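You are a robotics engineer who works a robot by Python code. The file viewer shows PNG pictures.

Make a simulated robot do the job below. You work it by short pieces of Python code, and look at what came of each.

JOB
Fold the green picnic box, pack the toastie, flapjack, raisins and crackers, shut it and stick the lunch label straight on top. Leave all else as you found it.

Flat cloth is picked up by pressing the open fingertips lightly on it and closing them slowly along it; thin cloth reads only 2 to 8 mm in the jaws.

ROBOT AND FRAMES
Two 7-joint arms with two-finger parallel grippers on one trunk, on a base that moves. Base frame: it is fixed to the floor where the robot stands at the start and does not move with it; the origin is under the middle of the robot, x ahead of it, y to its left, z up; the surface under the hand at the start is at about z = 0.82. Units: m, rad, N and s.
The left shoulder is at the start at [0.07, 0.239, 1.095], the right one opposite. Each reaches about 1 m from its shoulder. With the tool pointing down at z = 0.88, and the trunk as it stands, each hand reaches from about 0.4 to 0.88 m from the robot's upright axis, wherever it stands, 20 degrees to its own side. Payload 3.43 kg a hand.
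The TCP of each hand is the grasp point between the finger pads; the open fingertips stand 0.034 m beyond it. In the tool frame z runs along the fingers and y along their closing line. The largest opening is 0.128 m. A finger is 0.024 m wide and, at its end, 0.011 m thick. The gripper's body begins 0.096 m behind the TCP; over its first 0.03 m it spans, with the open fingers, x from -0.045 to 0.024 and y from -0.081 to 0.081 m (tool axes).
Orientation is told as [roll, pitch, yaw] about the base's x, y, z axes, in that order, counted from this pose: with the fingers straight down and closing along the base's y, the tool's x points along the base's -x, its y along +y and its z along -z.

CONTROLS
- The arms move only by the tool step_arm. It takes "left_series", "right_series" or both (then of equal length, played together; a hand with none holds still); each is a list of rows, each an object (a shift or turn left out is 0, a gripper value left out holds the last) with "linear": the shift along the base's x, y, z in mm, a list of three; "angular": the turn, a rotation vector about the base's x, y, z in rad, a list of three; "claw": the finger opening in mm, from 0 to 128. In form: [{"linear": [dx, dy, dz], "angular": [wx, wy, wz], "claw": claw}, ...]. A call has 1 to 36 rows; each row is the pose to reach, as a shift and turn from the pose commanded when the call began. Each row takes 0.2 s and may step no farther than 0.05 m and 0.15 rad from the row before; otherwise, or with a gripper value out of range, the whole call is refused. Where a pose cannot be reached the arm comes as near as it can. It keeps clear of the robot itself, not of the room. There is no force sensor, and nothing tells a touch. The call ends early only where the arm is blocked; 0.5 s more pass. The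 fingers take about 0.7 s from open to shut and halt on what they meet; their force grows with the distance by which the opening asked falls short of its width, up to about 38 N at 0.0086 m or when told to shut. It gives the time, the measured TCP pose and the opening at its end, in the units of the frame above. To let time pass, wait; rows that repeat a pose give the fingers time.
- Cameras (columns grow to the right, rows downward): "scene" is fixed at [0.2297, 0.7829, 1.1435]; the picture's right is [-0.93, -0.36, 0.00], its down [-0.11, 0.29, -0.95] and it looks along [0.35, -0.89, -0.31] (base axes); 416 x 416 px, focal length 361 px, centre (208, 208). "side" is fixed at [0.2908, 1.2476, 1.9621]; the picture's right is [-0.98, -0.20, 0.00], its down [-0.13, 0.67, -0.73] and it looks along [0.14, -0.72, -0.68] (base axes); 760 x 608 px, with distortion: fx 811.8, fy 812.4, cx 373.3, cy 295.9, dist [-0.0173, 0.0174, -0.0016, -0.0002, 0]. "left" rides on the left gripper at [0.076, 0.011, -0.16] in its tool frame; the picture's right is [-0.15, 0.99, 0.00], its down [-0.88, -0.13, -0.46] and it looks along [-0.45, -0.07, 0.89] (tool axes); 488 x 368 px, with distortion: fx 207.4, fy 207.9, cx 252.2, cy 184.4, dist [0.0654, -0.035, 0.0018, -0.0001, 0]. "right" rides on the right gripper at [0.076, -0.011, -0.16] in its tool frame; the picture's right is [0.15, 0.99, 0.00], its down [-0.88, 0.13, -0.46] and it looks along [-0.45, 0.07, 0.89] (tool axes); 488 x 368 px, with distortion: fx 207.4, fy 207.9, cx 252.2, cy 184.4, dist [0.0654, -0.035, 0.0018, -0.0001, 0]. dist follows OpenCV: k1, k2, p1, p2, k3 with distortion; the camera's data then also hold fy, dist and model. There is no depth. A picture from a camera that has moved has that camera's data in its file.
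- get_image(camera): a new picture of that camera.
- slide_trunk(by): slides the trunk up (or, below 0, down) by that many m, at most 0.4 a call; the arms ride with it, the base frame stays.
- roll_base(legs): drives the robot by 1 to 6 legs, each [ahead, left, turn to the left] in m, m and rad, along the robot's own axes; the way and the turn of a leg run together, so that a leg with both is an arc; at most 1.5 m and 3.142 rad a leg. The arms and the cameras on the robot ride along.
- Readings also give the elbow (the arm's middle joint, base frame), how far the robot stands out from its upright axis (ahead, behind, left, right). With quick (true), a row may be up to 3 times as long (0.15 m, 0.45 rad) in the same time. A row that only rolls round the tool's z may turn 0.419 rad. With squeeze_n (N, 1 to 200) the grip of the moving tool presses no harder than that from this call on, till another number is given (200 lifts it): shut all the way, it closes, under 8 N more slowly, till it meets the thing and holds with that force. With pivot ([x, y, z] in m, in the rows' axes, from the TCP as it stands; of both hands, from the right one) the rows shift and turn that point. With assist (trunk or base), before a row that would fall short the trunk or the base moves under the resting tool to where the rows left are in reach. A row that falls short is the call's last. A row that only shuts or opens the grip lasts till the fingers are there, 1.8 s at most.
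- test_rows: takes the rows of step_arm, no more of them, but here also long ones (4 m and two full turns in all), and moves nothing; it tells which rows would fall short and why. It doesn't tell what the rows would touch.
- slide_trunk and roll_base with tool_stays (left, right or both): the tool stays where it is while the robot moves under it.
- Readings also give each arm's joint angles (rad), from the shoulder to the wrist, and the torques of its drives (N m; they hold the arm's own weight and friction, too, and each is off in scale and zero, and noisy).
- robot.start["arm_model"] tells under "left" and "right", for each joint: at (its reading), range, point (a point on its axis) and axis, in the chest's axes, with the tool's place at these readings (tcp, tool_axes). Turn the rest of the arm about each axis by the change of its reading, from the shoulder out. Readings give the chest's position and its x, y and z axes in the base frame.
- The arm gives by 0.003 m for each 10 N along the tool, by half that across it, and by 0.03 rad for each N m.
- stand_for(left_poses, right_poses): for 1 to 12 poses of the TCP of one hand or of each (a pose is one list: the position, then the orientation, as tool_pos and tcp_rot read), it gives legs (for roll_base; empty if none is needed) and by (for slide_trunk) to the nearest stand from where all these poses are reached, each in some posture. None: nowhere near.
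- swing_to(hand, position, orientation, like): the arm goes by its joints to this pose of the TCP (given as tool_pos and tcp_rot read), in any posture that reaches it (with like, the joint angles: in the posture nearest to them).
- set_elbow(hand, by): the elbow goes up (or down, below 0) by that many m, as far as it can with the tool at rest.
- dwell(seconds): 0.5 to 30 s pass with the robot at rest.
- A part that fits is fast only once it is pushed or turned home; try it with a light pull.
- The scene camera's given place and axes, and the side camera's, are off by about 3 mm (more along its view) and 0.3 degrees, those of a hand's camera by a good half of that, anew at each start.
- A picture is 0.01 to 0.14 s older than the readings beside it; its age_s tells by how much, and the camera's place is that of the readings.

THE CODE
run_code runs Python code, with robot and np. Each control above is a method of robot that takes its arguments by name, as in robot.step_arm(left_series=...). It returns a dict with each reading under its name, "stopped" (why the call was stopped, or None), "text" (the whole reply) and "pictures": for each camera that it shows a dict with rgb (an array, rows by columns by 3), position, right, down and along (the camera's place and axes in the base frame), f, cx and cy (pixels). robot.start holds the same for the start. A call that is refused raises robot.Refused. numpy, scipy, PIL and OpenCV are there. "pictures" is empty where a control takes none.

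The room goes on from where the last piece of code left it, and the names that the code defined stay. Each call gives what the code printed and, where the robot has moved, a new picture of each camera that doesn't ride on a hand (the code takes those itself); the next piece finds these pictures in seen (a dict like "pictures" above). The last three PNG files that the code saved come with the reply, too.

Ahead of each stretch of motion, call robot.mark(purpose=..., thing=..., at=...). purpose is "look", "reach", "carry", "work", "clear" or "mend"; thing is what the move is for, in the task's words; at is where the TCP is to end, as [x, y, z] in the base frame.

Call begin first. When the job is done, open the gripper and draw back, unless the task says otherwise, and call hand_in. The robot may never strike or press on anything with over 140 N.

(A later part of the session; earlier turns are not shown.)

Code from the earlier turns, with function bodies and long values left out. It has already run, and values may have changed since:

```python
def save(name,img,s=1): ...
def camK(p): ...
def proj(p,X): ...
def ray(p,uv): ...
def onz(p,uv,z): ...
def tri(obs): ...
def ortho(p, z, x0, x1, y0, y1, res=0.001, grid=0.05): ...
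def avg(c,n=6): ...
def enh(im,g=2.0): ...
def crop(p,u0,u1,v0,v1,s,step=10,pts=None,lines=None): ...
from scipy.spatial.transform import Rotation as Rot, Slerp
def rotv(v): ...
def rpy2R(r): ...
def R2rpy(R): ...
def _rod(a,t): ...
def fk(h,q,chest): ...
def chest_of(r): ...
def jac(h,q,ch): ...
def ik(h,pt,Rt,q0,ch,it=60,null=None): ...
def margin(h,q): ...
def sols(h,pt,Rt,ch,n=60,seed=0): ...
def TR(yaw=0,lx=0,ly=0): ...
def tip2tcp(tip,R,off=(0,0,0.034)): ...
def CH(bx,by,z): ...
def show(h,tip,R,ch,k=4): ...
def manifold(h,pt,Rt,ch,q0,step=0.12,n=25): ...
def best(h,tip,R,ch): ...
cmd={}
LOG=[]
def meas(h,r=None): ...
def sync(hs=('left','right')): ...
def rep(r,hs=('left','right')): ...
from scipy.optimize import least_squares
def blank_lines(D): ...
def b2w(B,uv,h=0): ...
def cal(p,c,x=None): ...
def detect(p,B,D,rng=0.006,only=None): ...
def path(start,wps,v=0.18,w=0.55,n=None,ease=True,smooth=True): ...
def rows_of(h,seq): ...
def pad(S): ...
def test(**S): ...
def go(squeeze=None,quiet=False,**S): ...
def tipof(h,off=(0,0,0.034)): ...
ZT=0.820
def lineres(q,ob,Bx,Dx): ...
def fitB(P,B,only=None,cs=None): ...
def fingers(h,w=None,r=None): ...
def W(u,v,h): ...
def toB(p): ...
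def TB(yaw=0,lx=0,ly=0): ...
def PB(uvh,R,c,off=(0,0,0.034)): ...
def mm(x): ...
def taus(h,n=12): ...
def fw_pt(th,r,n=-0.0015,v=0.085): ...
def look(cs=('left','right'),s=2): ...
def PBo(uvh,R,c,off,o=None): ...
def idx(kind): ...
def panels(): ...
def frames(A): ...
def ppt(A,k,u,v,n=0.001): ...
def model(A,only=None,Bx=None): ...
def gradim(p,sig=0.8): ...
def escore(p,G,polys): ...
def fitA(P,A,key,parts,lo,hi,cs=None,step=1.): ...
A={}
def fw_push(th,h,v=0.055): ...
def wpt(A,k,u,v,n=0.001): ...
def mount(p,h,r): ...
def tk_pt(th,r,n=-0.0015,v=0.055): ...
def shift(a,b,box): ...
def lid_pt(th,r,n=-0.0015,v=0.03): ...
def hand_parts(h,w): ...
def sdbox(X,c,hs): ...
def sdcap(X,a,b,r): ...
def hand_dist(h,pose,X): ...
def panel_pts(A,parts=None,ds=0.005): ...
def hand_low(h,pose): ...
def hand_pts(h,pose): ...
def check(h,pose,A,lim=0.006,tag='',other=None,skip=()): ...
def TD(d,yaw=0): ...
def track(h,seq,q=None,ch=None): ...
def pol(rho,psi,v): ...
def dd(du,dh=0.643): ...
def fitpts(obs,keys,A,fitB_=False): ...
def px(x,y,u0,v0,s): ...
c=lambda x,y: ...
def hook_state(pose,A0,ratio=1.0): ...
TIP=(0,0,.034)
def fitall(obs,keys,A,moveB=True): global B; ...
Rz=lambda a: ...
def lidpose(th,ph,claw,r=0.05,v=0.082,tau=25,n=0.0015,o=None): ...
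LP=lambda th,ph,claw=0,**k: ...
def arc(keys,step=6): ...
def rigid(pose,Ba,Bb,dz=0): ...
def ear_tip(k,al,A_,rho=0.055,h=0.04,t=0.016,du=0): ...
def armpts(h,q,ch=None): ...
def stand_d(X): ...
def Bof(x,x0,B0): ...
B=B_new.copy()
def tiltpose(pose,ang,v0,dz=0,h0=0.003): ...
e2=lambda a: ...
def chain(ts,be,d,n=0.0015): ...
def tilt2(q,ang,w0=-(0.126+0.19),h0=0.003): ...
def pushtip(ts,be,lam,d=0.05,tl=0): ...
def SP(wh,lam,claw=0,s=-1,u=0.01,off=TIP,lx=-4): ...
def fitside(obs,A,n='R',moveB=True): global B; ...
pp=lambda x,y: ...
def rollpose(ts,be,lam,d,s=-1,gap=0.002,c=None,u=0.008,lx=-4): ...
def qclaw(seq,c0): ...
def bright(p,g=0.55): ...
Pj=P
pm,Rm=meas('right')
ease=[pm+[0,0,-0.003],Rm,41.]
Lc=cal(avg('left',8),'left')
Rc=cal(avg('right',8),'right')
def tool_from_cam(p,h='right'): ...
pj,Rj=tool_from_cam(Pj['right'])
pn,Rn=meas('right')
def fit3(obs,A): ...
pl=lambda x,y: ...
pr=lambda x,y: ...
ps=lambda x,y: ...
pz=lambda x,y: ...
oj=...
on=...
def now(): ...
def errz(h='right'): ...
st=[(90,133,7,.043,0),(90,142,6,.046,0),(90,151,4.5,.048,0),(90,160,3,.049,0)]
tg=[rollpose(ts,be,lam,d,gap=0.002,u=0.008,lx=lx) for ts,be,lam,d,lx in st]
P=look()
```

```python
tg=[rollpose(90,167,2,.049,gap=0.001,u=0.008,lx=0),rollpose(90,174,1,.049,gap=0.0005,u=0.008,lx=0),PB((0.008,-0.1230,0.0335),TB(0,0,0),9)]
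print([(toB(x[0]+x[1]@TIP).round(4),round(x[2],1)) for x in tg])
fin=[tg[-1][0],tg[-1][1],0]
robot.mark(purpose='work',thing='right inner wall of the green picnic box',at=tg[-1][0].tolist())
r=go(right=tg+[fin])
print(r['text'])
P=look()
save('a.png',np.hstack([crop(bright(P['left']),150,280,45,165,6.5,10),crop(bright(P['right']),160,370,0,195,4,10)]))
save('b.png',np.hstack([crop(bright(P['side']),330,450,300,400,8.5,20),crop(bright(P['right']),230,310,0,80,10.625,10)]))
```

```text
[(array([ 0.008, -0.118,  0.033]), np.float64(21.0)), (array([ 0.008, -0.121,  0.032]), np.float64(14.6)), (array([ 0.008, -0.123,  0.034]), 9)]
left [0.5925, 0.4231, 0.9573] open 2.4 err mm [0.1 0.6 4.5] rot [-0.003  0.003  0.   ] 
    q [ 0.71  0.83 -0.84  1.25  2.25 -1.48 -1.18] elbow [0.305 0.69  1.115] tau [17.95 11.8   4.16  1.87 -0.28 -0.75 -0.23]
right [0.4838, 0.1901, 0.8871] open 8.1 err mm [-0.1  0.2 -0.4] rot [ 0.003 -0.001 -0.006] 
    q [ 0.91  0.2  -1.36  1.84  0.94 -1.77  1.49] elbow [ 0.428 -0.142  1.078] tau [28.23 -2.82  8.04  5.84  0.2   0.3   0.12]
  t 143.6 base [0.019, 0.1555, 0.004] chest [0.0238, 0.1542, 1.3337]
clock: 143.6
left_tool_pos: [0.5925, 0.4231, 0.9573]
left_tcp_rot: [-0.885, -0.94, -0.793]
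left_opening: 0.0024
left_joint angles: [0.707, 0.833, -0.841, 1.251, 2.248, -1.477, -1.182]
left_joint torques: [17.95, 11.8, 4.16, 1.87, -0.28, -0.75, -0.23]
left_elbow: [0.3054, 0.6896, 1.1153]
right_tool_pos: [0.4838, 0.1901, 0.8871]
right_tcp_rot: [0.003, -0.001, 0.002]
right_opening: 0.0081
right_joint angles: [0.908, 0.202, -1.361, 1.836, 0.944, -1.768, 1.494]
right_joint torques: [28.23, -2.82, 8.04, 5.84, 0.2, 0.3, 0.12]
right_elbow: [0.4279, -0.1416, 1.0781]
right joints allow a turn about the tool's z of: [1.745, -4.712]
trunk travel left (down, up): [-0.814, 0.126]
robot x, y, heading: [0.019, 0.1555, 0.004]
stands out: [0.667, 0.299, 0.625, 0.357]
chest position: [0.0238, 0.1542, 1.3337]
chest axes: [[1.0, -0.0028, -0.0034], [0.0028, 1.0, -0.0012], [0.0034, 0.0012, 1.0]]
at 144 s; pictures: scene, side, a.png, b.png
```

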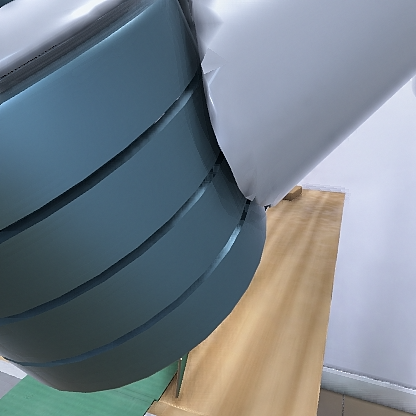

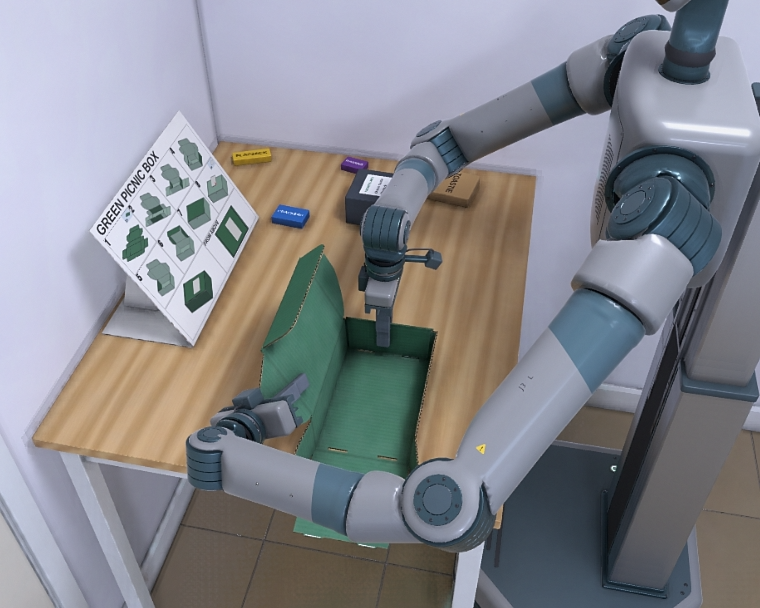

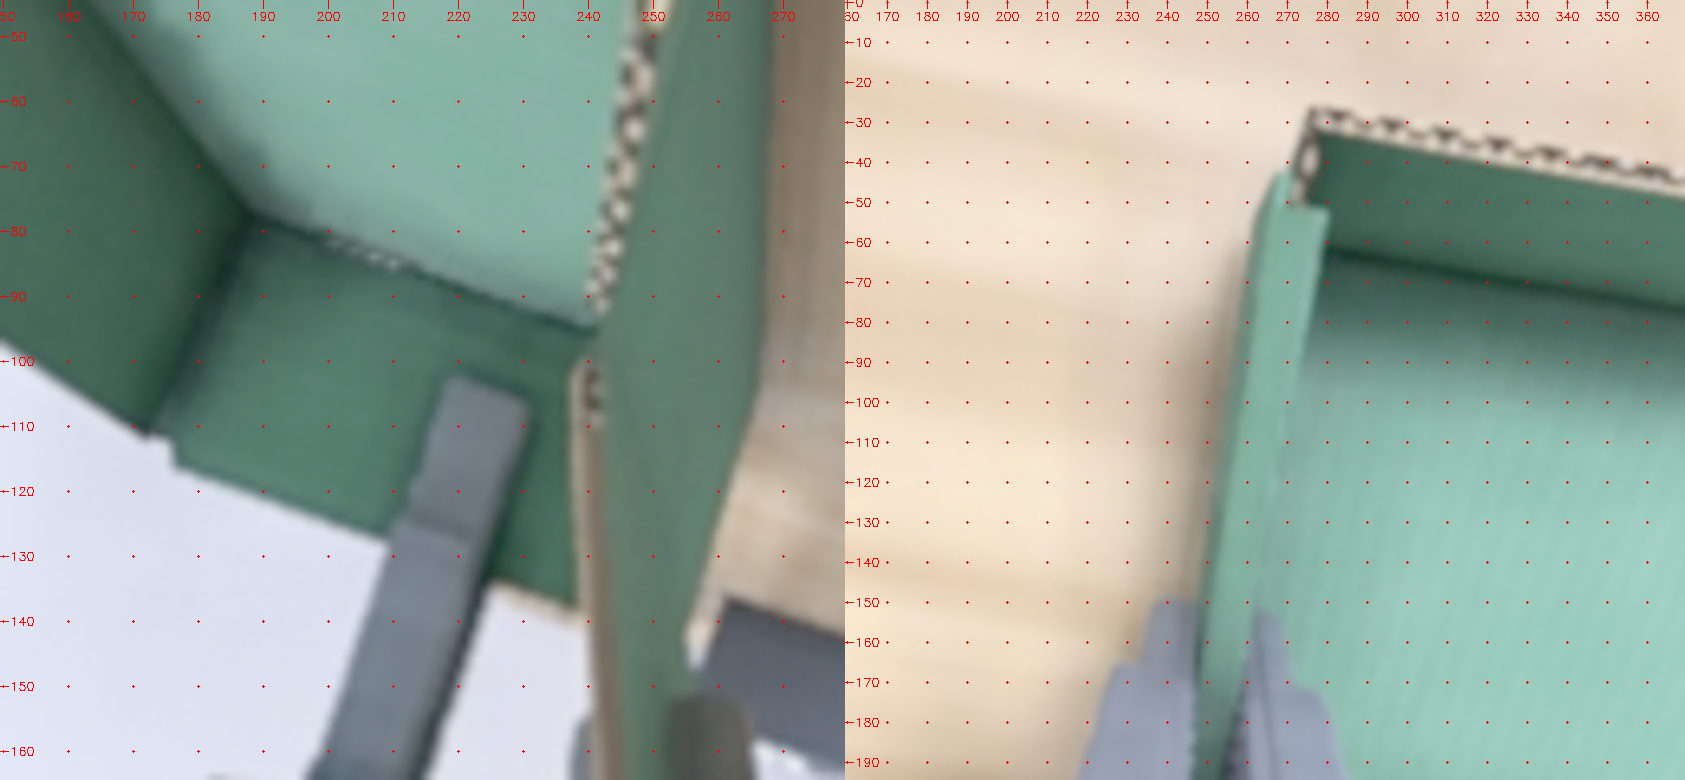

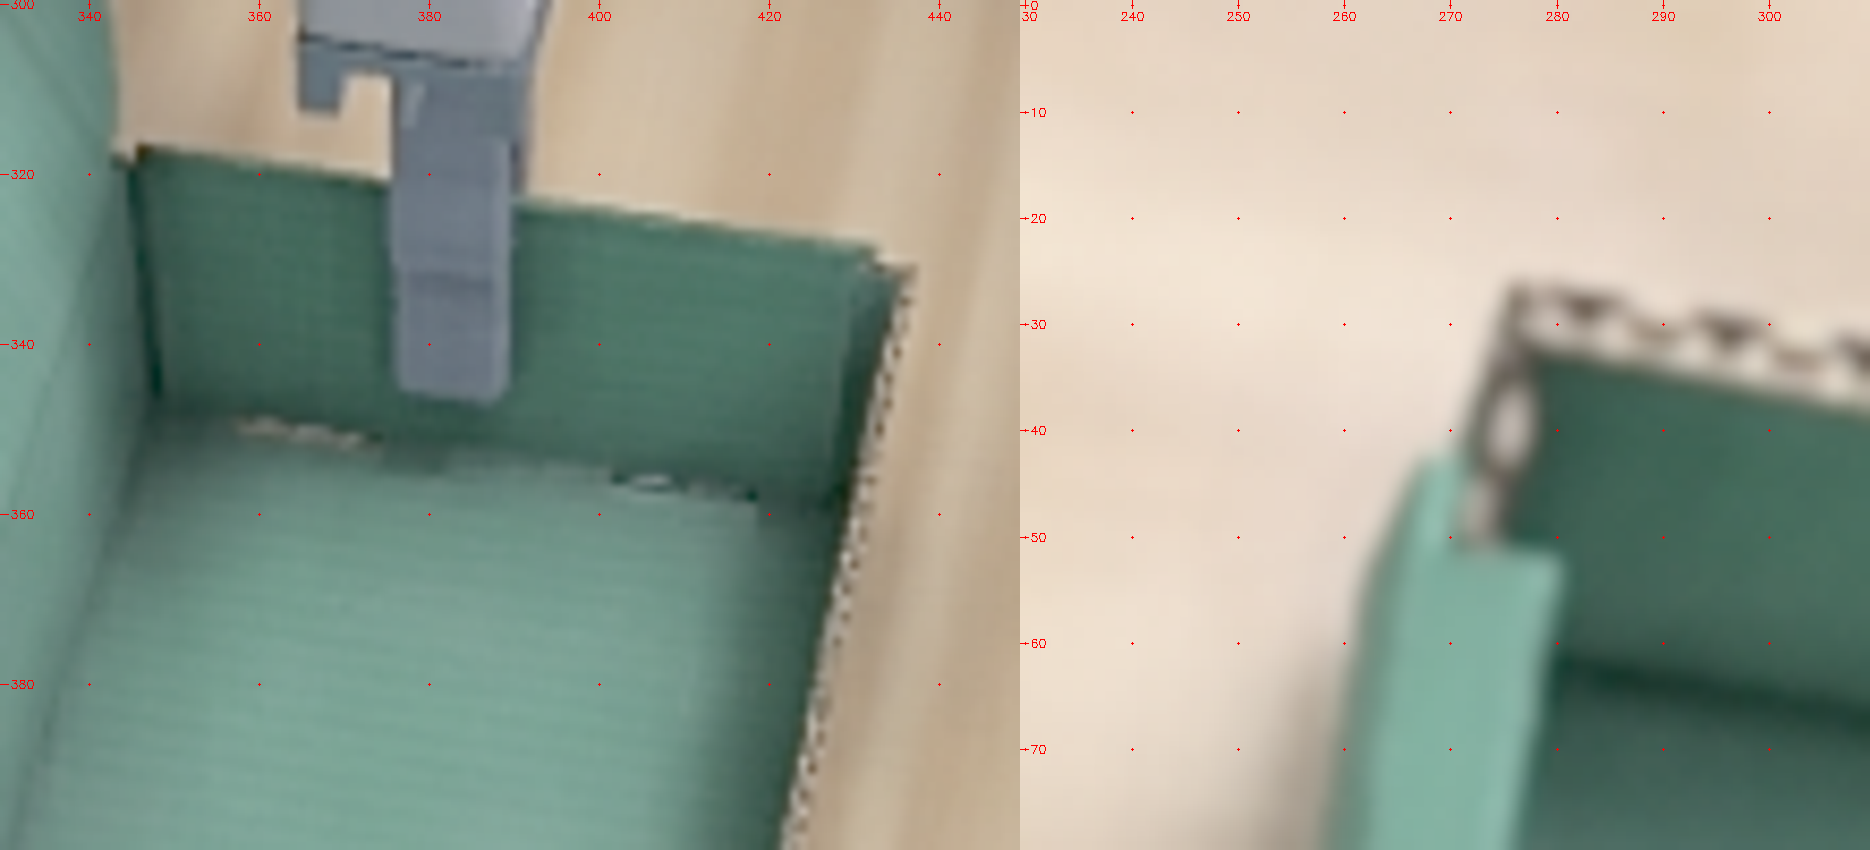

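```python
Pb=P;Sb=cal(avg('side',8),'side');Lb_=cal(avg('left',8),'left')
op=[cmd['right'][0].copy(),cmd['right'][1],24.]
robot.mark(purpose='clear',thing='right wall of the green picnic box',at=op[0].tolist())
go(right=[op])
P=look();Sa=cal(avg('side',8),'side');La=cal(avg('left',8),'left')
save('a.png',np.hstack([crop(bright(La),150,280,45,165,6.5,10),crop(bright(P['right']),160,370,0,195,4,10)]))
save('b.png',np.hstack([crop(bright(Sb),335,445,305,375,8.4,20),crop(bright(Sa),335,445,305,375,8.4,20)]))
```

```text
left [0.5925, 0.423, 0.9573] open 2.4 err mm [0.1 0.5 4.5] rot [-0.003  0.003  0.   ] 
    q [ 0.71  0.83 -0.84  1.25  2.25 -1.48 -1.18] elbow [0.305 0.69  1.115] tau [18.25 13.74  4.04  0.66 -0.42 -0.78 -0.28]
right [0.4848, 0.1908, 0.8876] open 24.6 err mm [0.9 0.9 0.1] rot [0.001 0.    0.   ] 
    q [ 0.91  0.2  -1.36  1.83  0.95 -1.77  1.49] elbow [ 0.431 -0.144  1.079] tau [27.28  0.04  8.26  4.77  0.15 -0.16  0.23]
  t 144.7 base [0.019, 0.1555, 0.005] chest [0.0237, 0.1546, 1.3337]
at 145 s; pictures: scene, side, a.png, b.png
```

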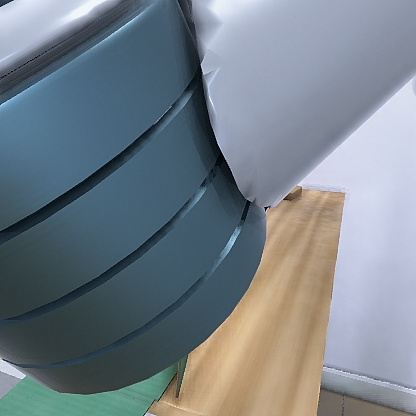

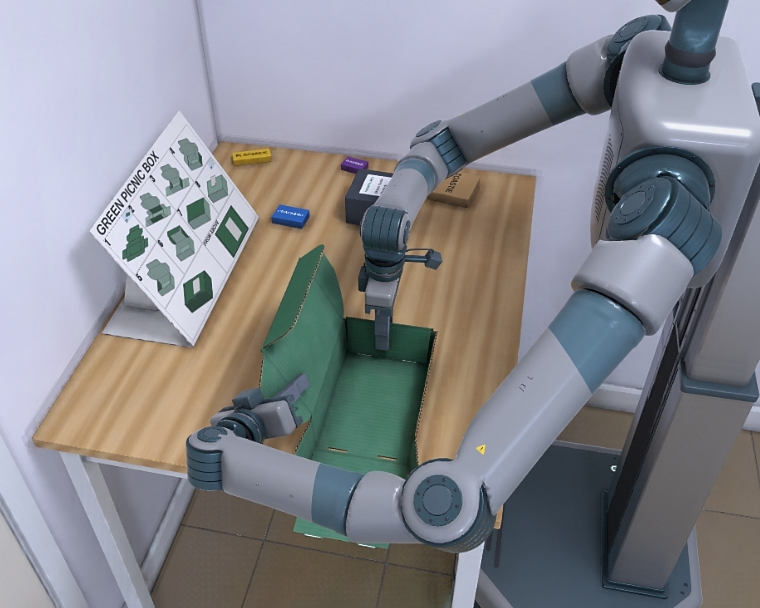

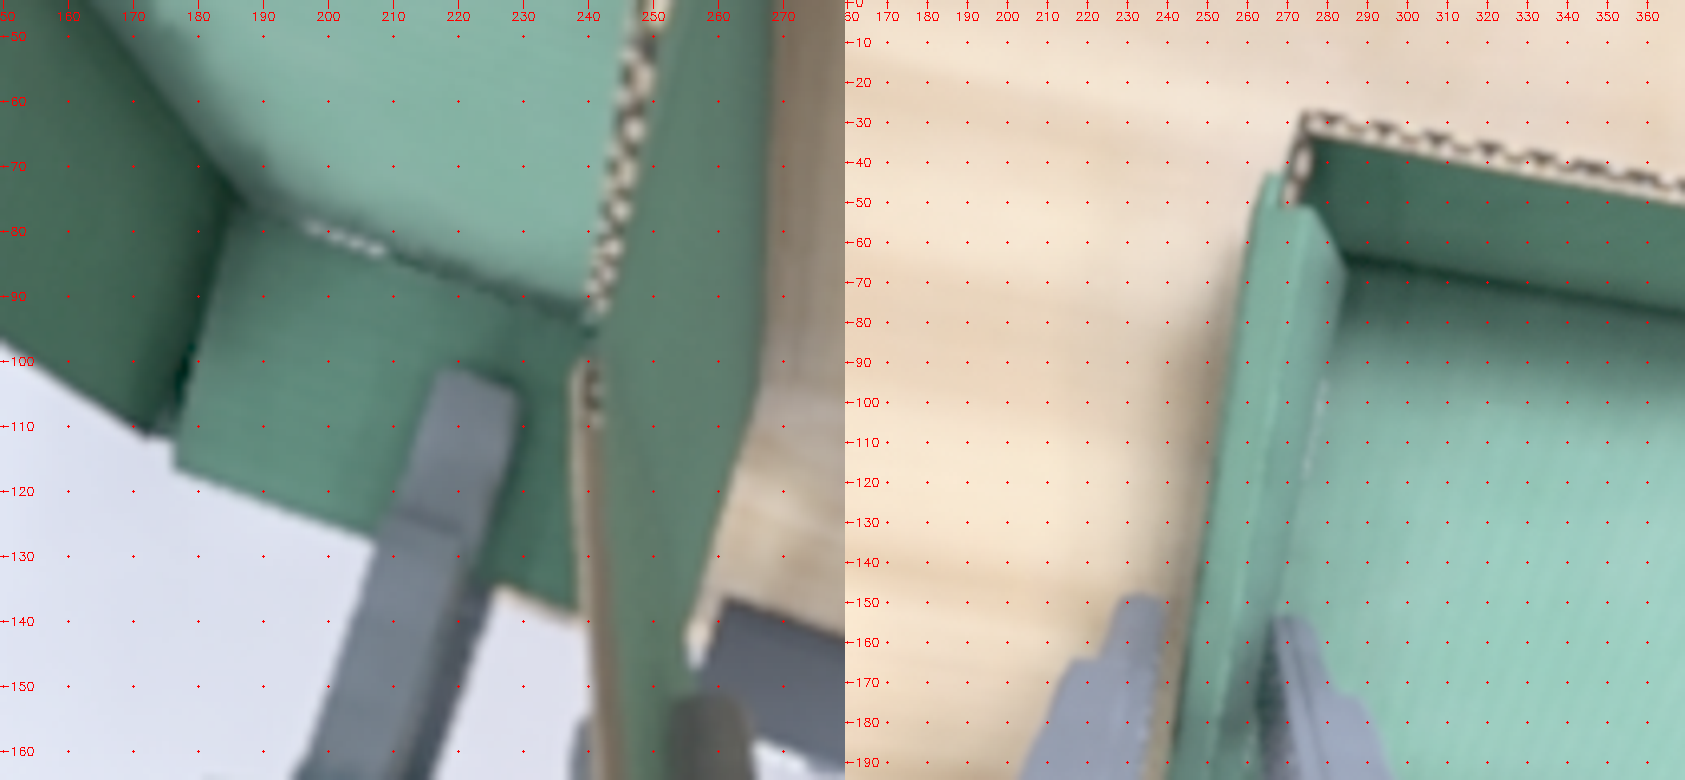

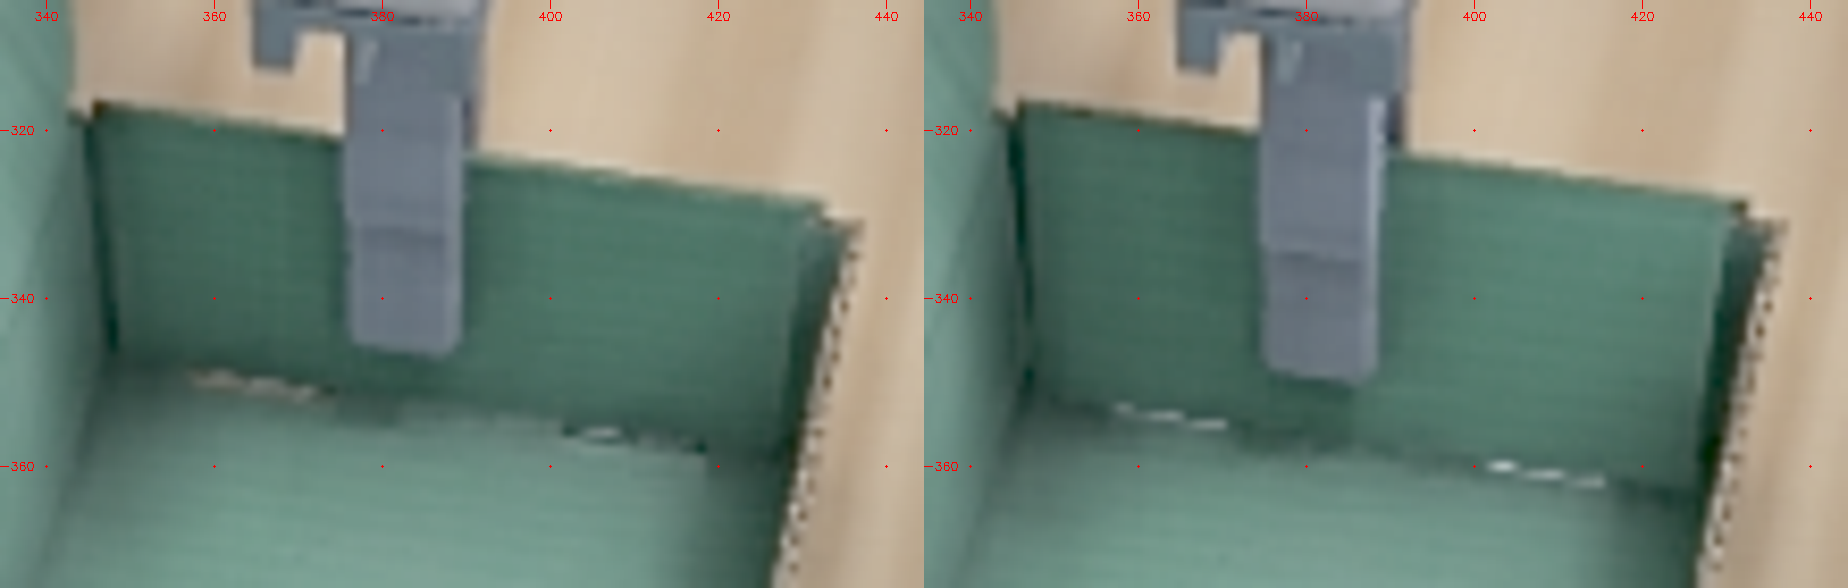

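```python
A.update(outR=90,rolR=80,innR=100,front=84,efR=90,ebR=90,back=87,lid=-24)
Rpin=[cmd['right'][0].copy(),cmd['right'][1],0]
RPL=TB(-90,-12,60)
EDGE=(0.012,0,0.034)
l0=cmd['left'];ev=Rz(B[2])@[0,1,0]
lo=[l0[0]+[0,0,0.005],l0[1],30]
w1=[l0[0]+ev*0.112+[0,0,0.012],l0[1],30]
Rh=rotv(0.5*Rot.from_matrix(RPL@l0[1].T).as_rotvec())@l0[1]
w2=PB((0.045,0.20,0.135),Rh,12);w3=PB((-0.02,0.10,0.125),RPL,0);hov=PB((-0.045,-0.1205,0.092),RPL,0,EDGE)
Lf=[lo]+qclaw(path(lo,[w1,w2,w3,PB((-0.043,-0.08,0.102),RPL,0,EDGE),hov],v=0.17,w=0.5),30)
for x in Lf: check('left',x,A,lim=0.01,tag=str(toB(x[0]+x[1]@TIP).round(3))+' %.0f'%x[2],other=[Rpin[0],Rpin[1],9])
pr_=PB((-0.045,-0.1205,0.070),RPL,0,EDGE)
print({k:round(d,3) for k,d in hand_dist('left',pr_,hand_pts('right',[Rpin[0],Rpin[1],9])).items()})
for (q,e,el) in track('left',Lf)[::3]: print(q.round(2),round(e,4),el.round(3),margin('left',q).min().round(2))
test(left=Lf+[pr_])
```

```text
[0.112 0.078 0.125] 30 rail/flL 2.8
[0.112 0.102 0.126] 30 clear
[0.112 0.146 0.128] 30 clear
[0.112 0.177 0.13 ] 30 clear
[0.112 0.191 0.132] 30 clear
[0.096 0.195 0.133] 23 tip+/flL 8.6
[0.067 0.199 0.135] 17 clear
[0.042 0.2   0.135] 12 clear
[0.021 0.185 0.133] 12 clear
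[0.001 0.155 0.13 ] 5 clear
[-0.015  0.119  0.127] 5 clear
[-0.023  0.088  0.124] 0 clear
[-0.029  0.056  0.122] 0 clear
[-0.034  0.023  0.121] 0 clear
[-0.038 -0.011  0.119] 0 clear
[-0.041 -0.045  0.116] 0 clear
[-0.043 -0.078  0.113] 0 fing+/OTHER 24
[-0.045 -0.11   0.107] 0 fing+/OTHER 20
[-0.046 -0.127  0.102] 0 fing+/OTHER 21
{'tip+': np.float64(0.03), 'fing+': np.float64(0.027), 'tip-': np.float64(0.041), 'fing-': np.float64(0.045), 'rail': np.float64(0.033), 'body': np.float64(0.034), 'cam': np.float64(0.126), 'wrist': np.float64(0.073)}
[ 0.72  0.82 -0.85  1.23  2.24 -1.48 -1.19] 0.0001 [0.31  0.689 1.114] 0.53
[ 0.76  0.86 -0.83  0.99  2.27 -1.69 -1.33] 0.0 [0.311 0.703 1.135] 0.32
[ 0.58  1.05 -0.75  1.3   2.3  -1.49 -1.46] 0.0001 [0.237 0.754 1.153] 0.52
[ 0.27  1.25 -0.66  1.74  2.33 -1.06 -1.62] 0.0 [0.156 0.793 1.191] 0.53
[ 0.23  1.22 -0.74  2.03  2.1  -0.73 -1.48] 0.0 [0.152 0.788 1.176] 0.48
[ 0.36  1.07 -0.92  2.17  1.68 -0.62 -1.06] 0.0 [0.19  0.756 1.126] 0.35
[ 0.41  0.88 -1.01  2.19  1.32 -0.64 -0.74] 0.0 [0.223 0.706 1.071] 0.33
TEST 20 rows: every row is in reach
at 145 s; pictures: scene, side
```

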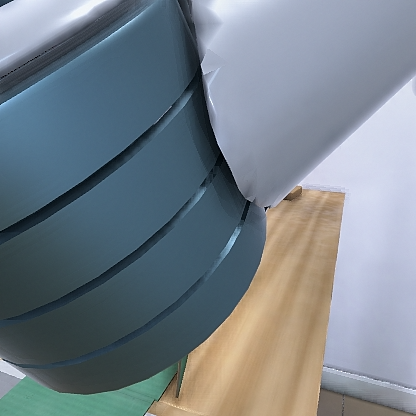

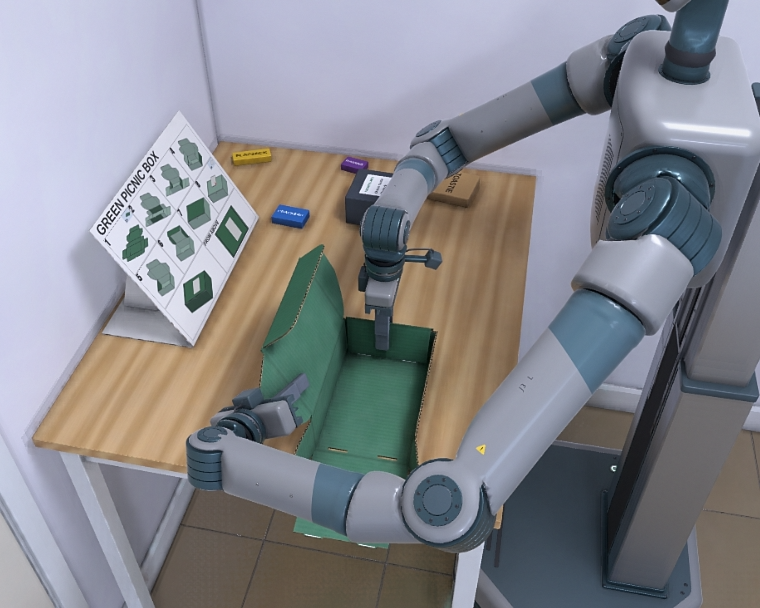

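```python
w1=[l0[0]+ev*0.118+[0,0,0.012],l0[1],30];w2=PB((0.045,0.203,0.135),Rh,12)
Lf=qclaw(path(lo,[w1,w2,w3,PB((-0.043,-0.08,0.102),RPL,0,EDGE),hov],v=0.17,w=0.5),30)
robot.mark(purpose='work',thing='right inner wall of the green picnic box',at=Rpin[0].tolist())
go(right=[Rpin],quiet=True)
robot.mark(purpose='reach',thing='top of the right inner wall',at=hov[0].tolist())
go(left=[lo,lo]+Lf)
P=look()
print(toB(tipof('left',EDGE)).round(4),toB(tipof('right')).round(4))
save('a.png',np.hstack([crop(bright(P['left']),150,350,50,250,4,10),crop(bright(P['right']),180,390,0,200,4,10,lines=fingers('left'))]))
save('b.png',crop(bright(P['side']),300,470,280,400,7,20,lines=model(A)))
```

```text
left [0.4237, 0.2163, 0.9411] open 0.0 err mm [-2.6  1.2  1.9] rot [-0.003  0.003 -0.002] 
    q [ 0.4   0.9  -1.01  2.21  1.32 -0.63 -0.73] elbow [0.217 0.709 1.075] tau [12.28 10.61  5.86  3.61  0.01  0.09 -0.19]
right [0.484, 0.1896, 0.8883] open 8.0 err mm [ 0.1 -0.3  0.8] rot [-0.003  0.001  0.   ] 
    q [ 0.91  0.2  -1.36  1.83  0.94 -1.77  1.49] elbow [ 0.427 -0.142  1.079] tau [28.38 -2.41  8.28  4.79  0.14  0.21  0.07]
  t 150.1 base [0.019, 0.1555, 0.004] chest [0.0241, 0.1532, 1.3342]
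[-0.048 -0.119  0.094] [ 0.008 -0.123  0.034]
at 150 s; pictures: scene, side, a.png, b.png
```

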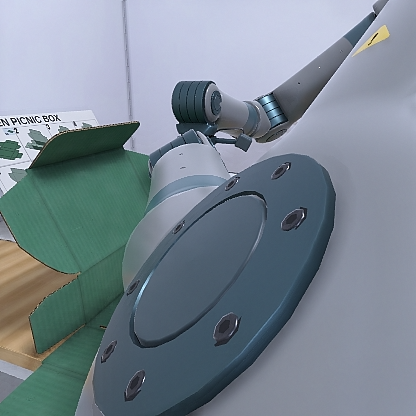

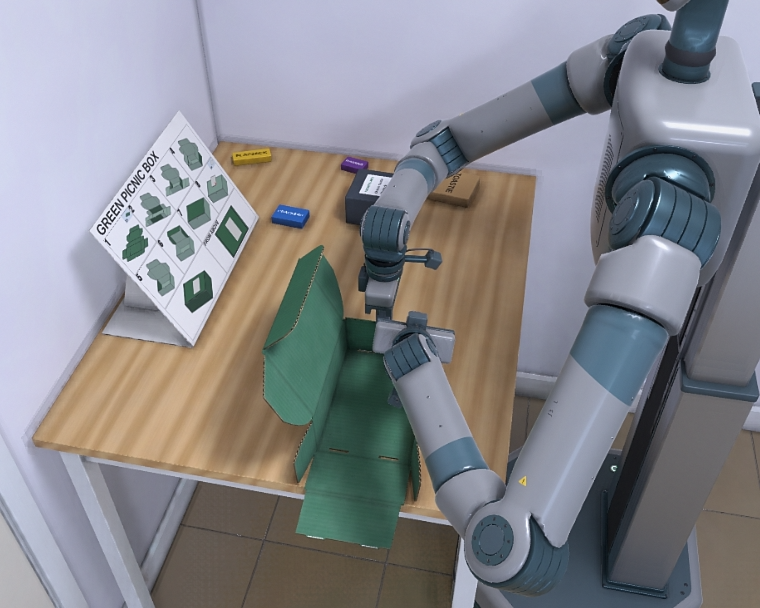

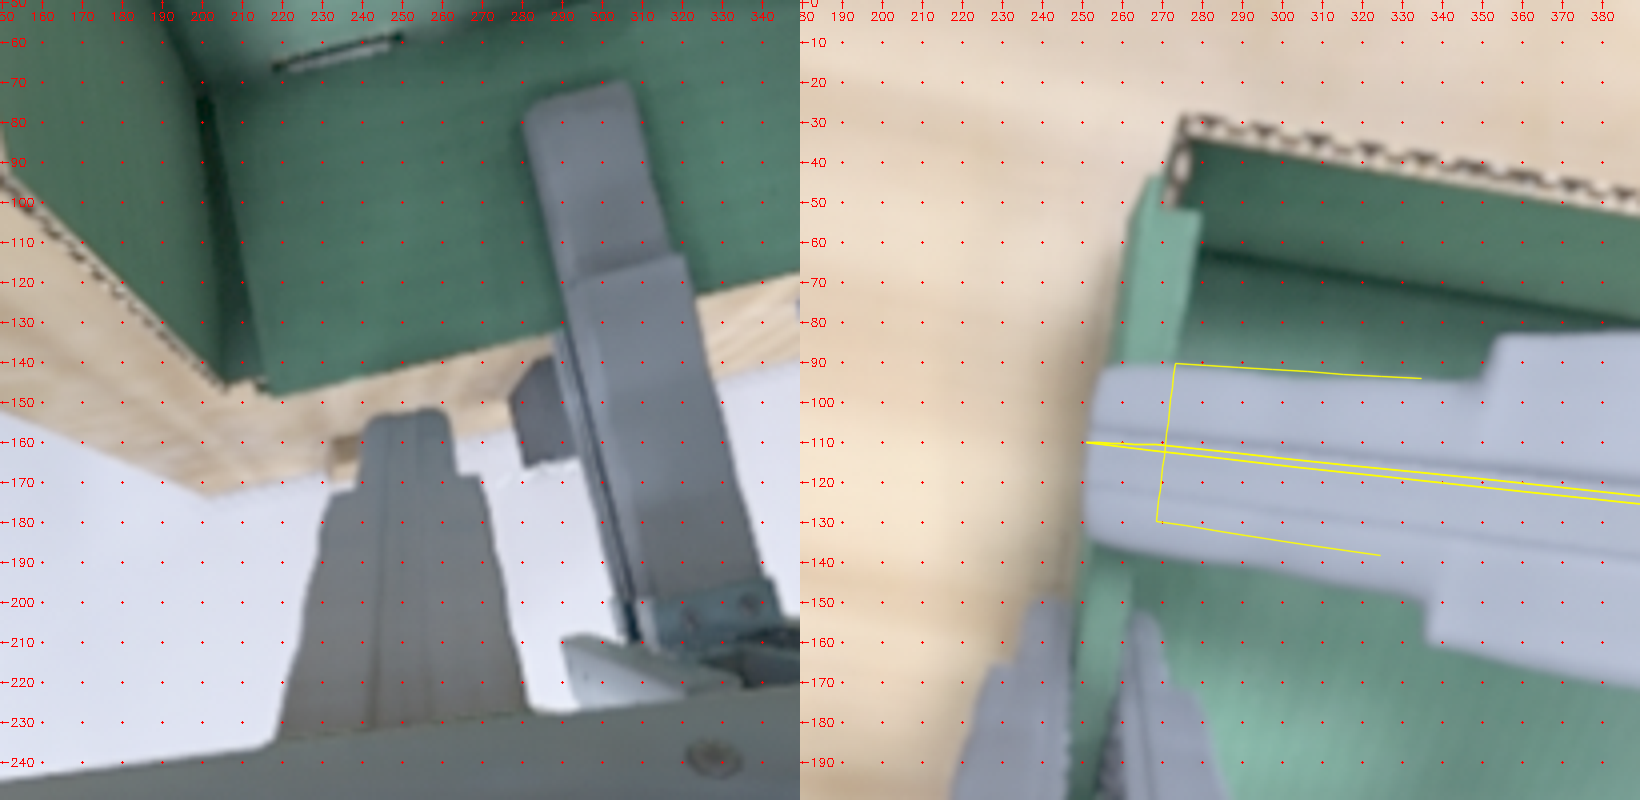

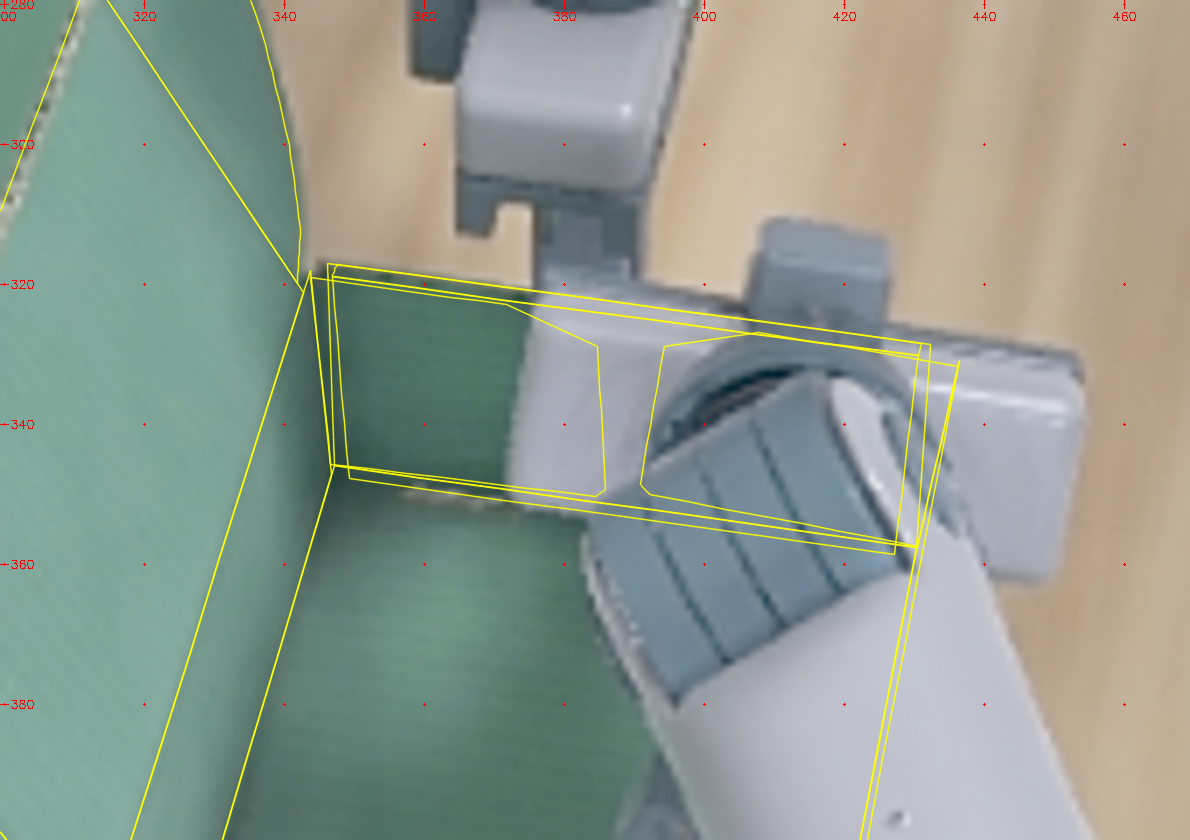

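```python
Lb_=cal(avg('left',8),'left')
pr_=PB((-0.043,-0.1222,0.0725),RPL,0,EDGE);mid=PB((-0.043,-0.1222,0.083),RPL,0,EDGE)
robot.mark(purpose='work',thing='top of the right inner wall',at=pr_[0].tolist())
go(left=path(cmd['left'],[mid,pr_],n=5),right=[Rpin],squeeze=10)
P=look();La=cal(avg('left',8),'left')
print(toB(tipof('left',EDGE)).round(4),toB(tipof('right')).round(4))
save('a.png',np.hstack([crop(bright(La),150,350,30,230,4,10),crop(bright(P['right']),180,390,0,200,4,10,lines=fingers('left'))]))
save('b.png',np.vstack([crop(bright(Lb_),190,350,20,90,10,10),crop(bright(La),190,350,30,100,10,10)]))
```

```text
left [0.4269, 0.2119, 0.9288] open 0.0 err mm [-1.5 -1.5  9.1] rot [-0.02  -0.003 -0.002] 
    q [ 0.39  0.88 -1.02  2.17  1.35 -0.6  -0.8 ] elbow [0.218 0.702 1.069] tau [ 6.42 16.67 -0.3  -0.6  -1.1  -2.3  -0.14]
right [0.4843, 0.19, 0.8881] open 8.8 err mm [0.4 0.1 0.6] rot [-0.003 -0.001  0.   ] 
    q [ 0.91  0.2  -1.36  1.83  0.94 -1.77  1.48] elbow [ 0.427 -0.142  1.079] tau [28.99 -1.75  8.77  5.27  0.36 -0.31  0.12]
  t 151.4 base [0.019, 0.1555, 0.004] chest [0.0216, 0.1545, 1.3345]
[-0.044 -0.124  0.082] [ 0.009 -0.123  0.034]
at 151 s; pictures: scene, side, a.png, b.png
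```

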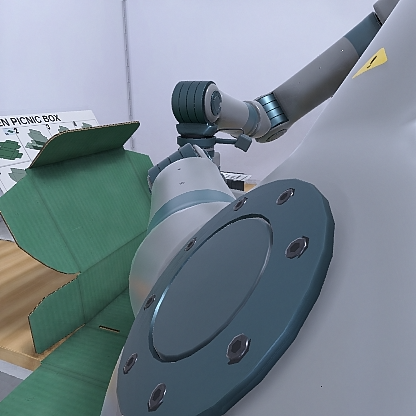

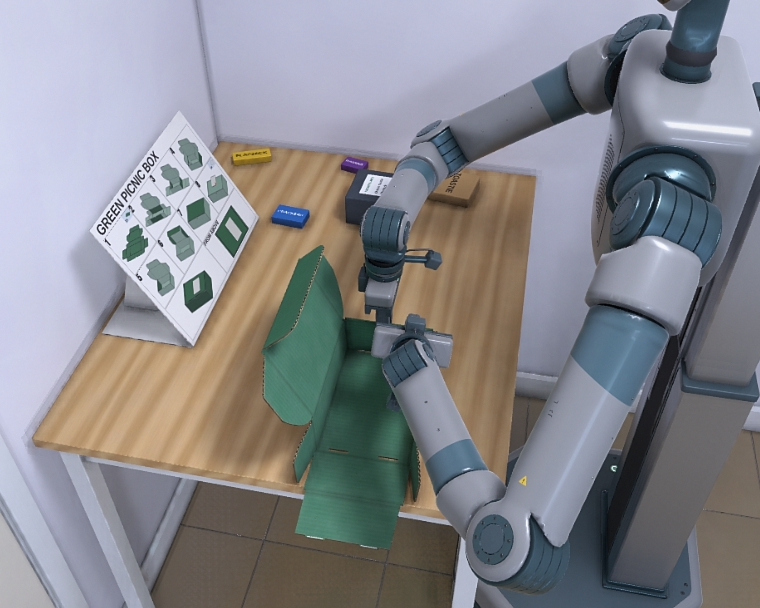

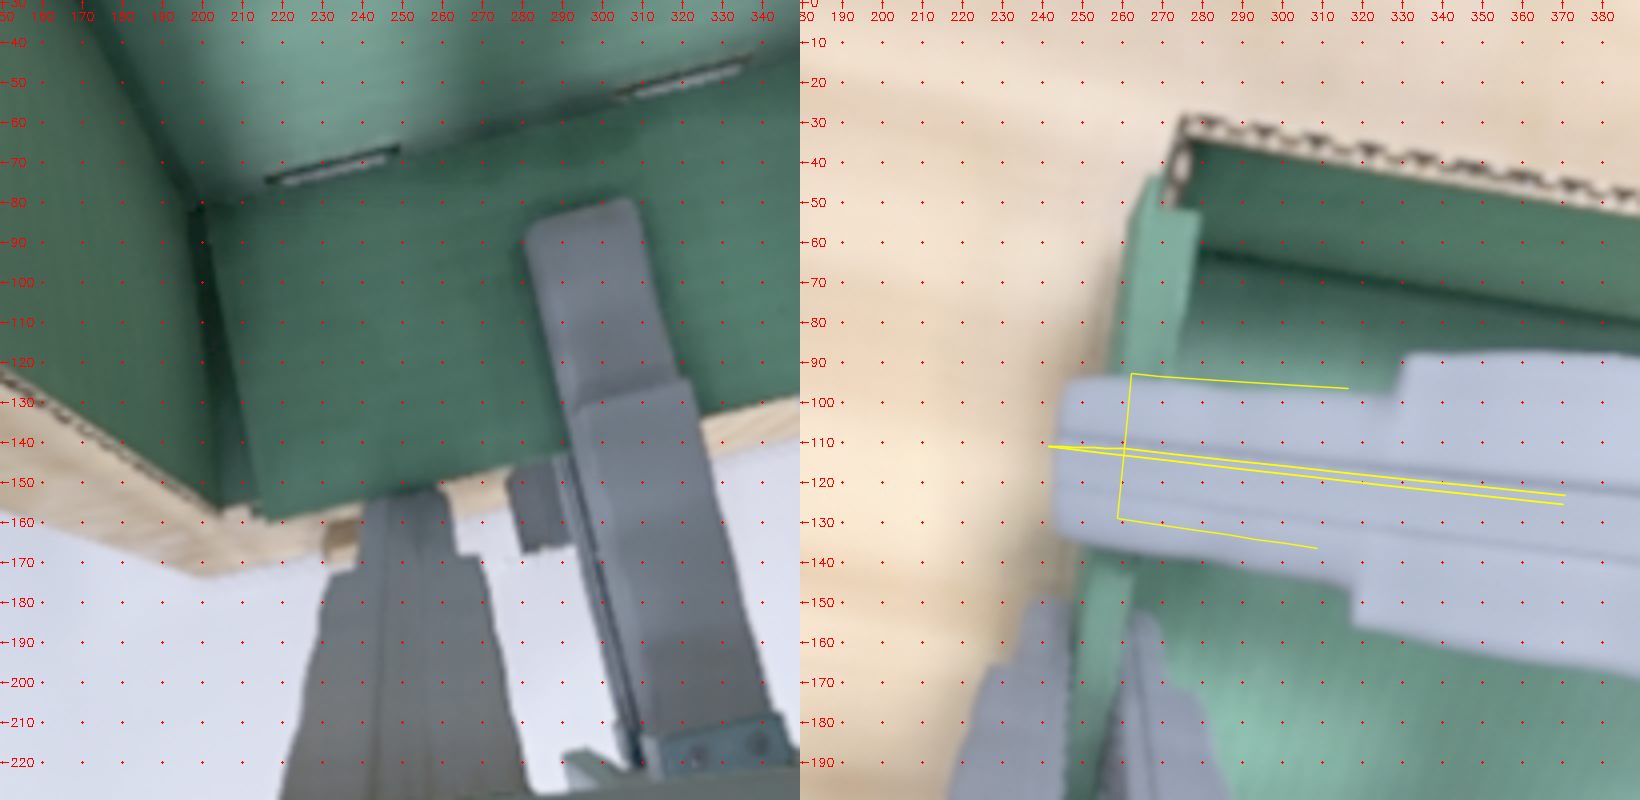

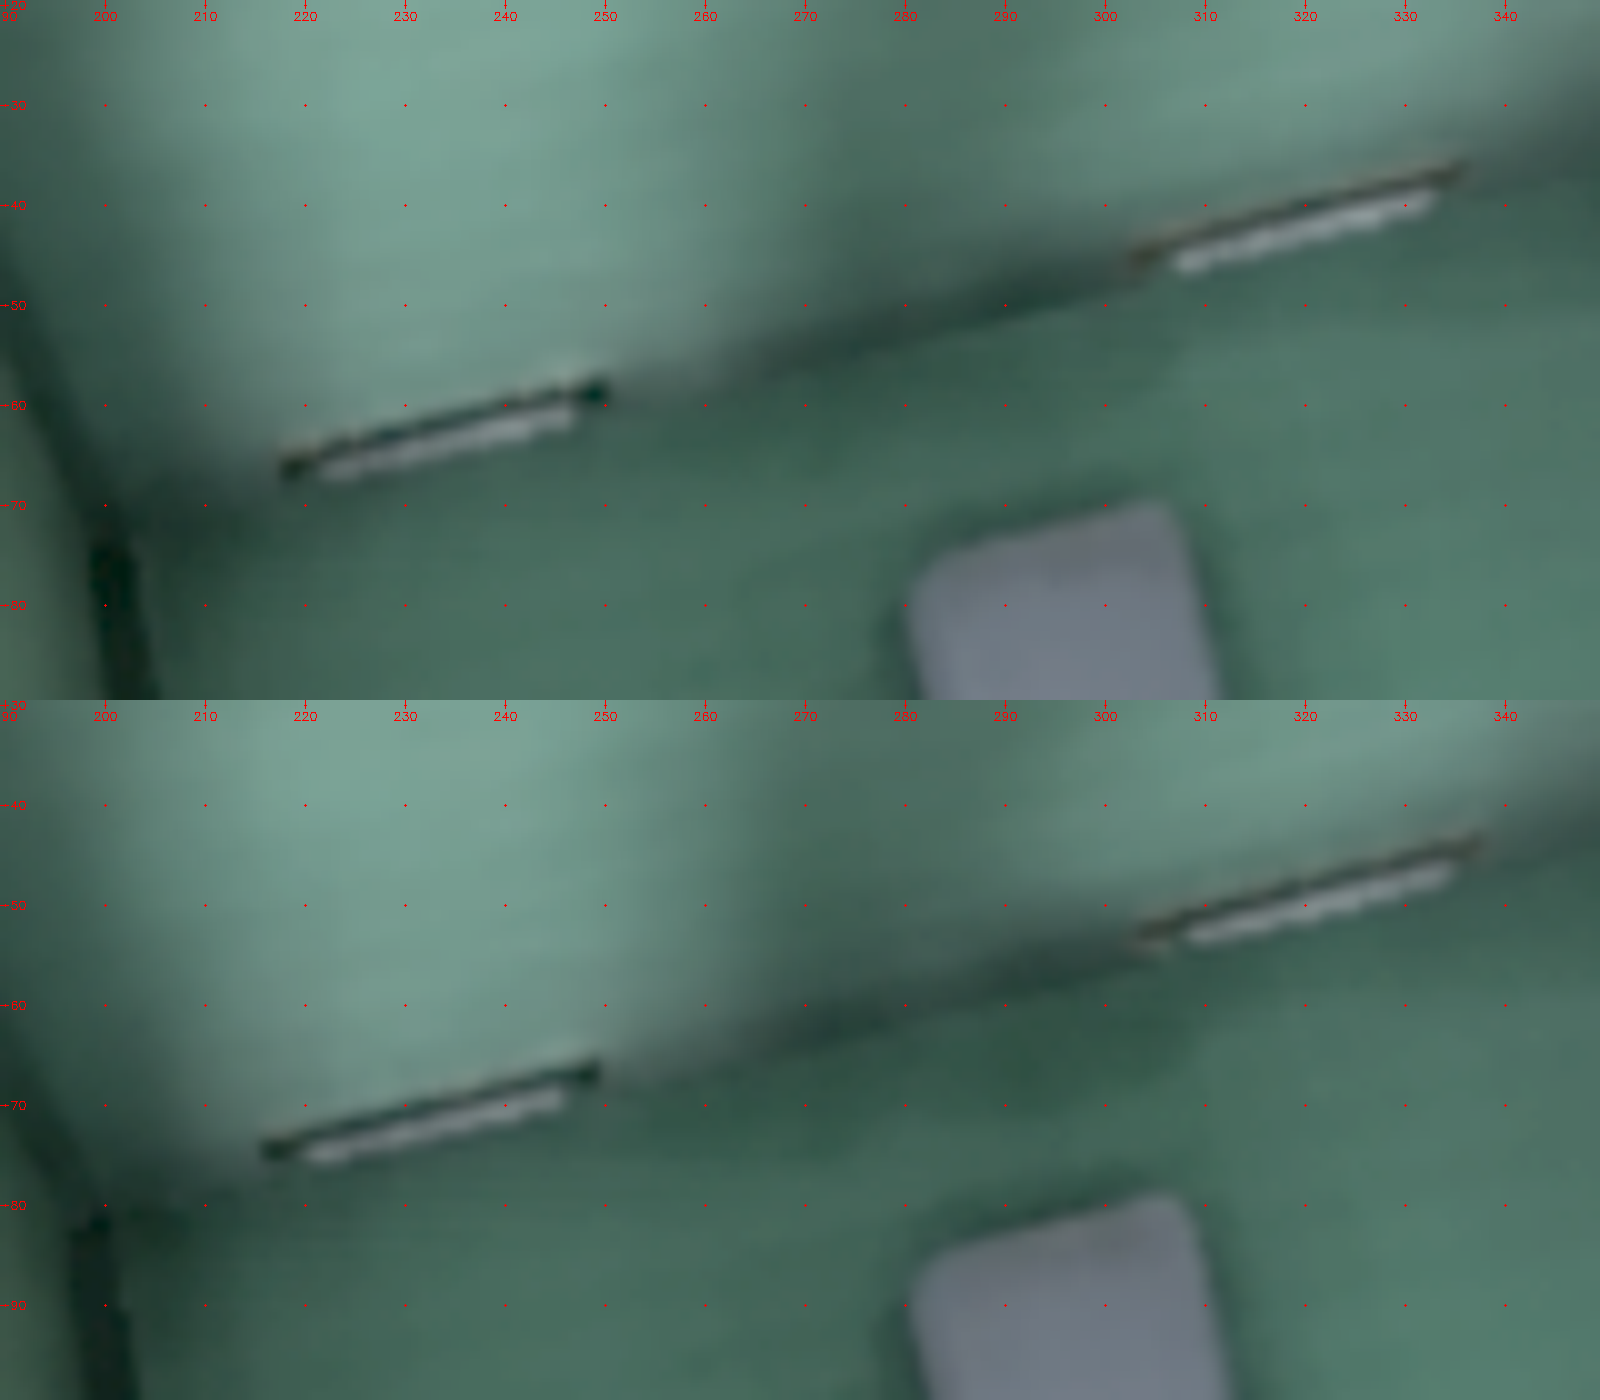

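```python
a1=PB((-0.043,-0.1222,0.0855),RPL,0,EDGE);a2=PB((-0.043,-0.1198,0.0865),RPL,0,EDGE);a3=PB((-0.043,-0.1192,0.080),RPL,0,EDGE);pr_=PB((-0.043,-0.1178,0.0705),RPL,0,EDGE)
robot.mark(purpose='work',thing='top of the right inner wall',at=pr_[0].tolist())
go(left=[a1,a2]+path(a2,[a3,pr_],n=4,ease=False))
P=look();La2=cal(avg('left',8),'left')
print(toB(tipof('left',EDGE)).round(4),toB(tipof('right')).round(4))
save('a.png',np.hstack([crop(bright(La2),150,350,30,230,4,10),crop(bright(P['right']),180,390,0,200,4,10,lines=fingers('left'))]))
save('b.png',np.vstack([crop(bright(La),190,350,30,100,10,10),crop(bright(La2),190,350,30,100,10,10)]))
```

```text
left [0.4268, 0.2213, 0.9238] open 0.0 err mm [-1.5  3.5  6.1] rot [-0.014  0.002 -0.002] 
    q [ 0.39  0.89 -1.02  2.15  1.38 -0.6  -0.82] elbow [0.218 0.709 1.071] tau [ 9.48 11.14  0.69  1.44 -0.58 -1.36 -0.18]
right [0.4845, 0.1894, 0.888] open 8.8 err mm [ 0.6 -0.5  0.5] rot [-0.001  0.001  0.   ] 
    q [ 0.91  0.2  -1.36  1.83  0.94 -1.77  1.48] elbow [ 0.431 -0.14   1.079] tau [28.38 -4.55  8.42  6.93 -0.04  0.48  0.26]
  t 153.2 base [0.019, 0.1555, 0.004] chest [0.0234, 0.1538, 1.3334]
[-0.045 -0.115  0.077] [ 0.009 -0.123  0.034]
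at 153 s; pictures: scene, side, a.png, b.png
```

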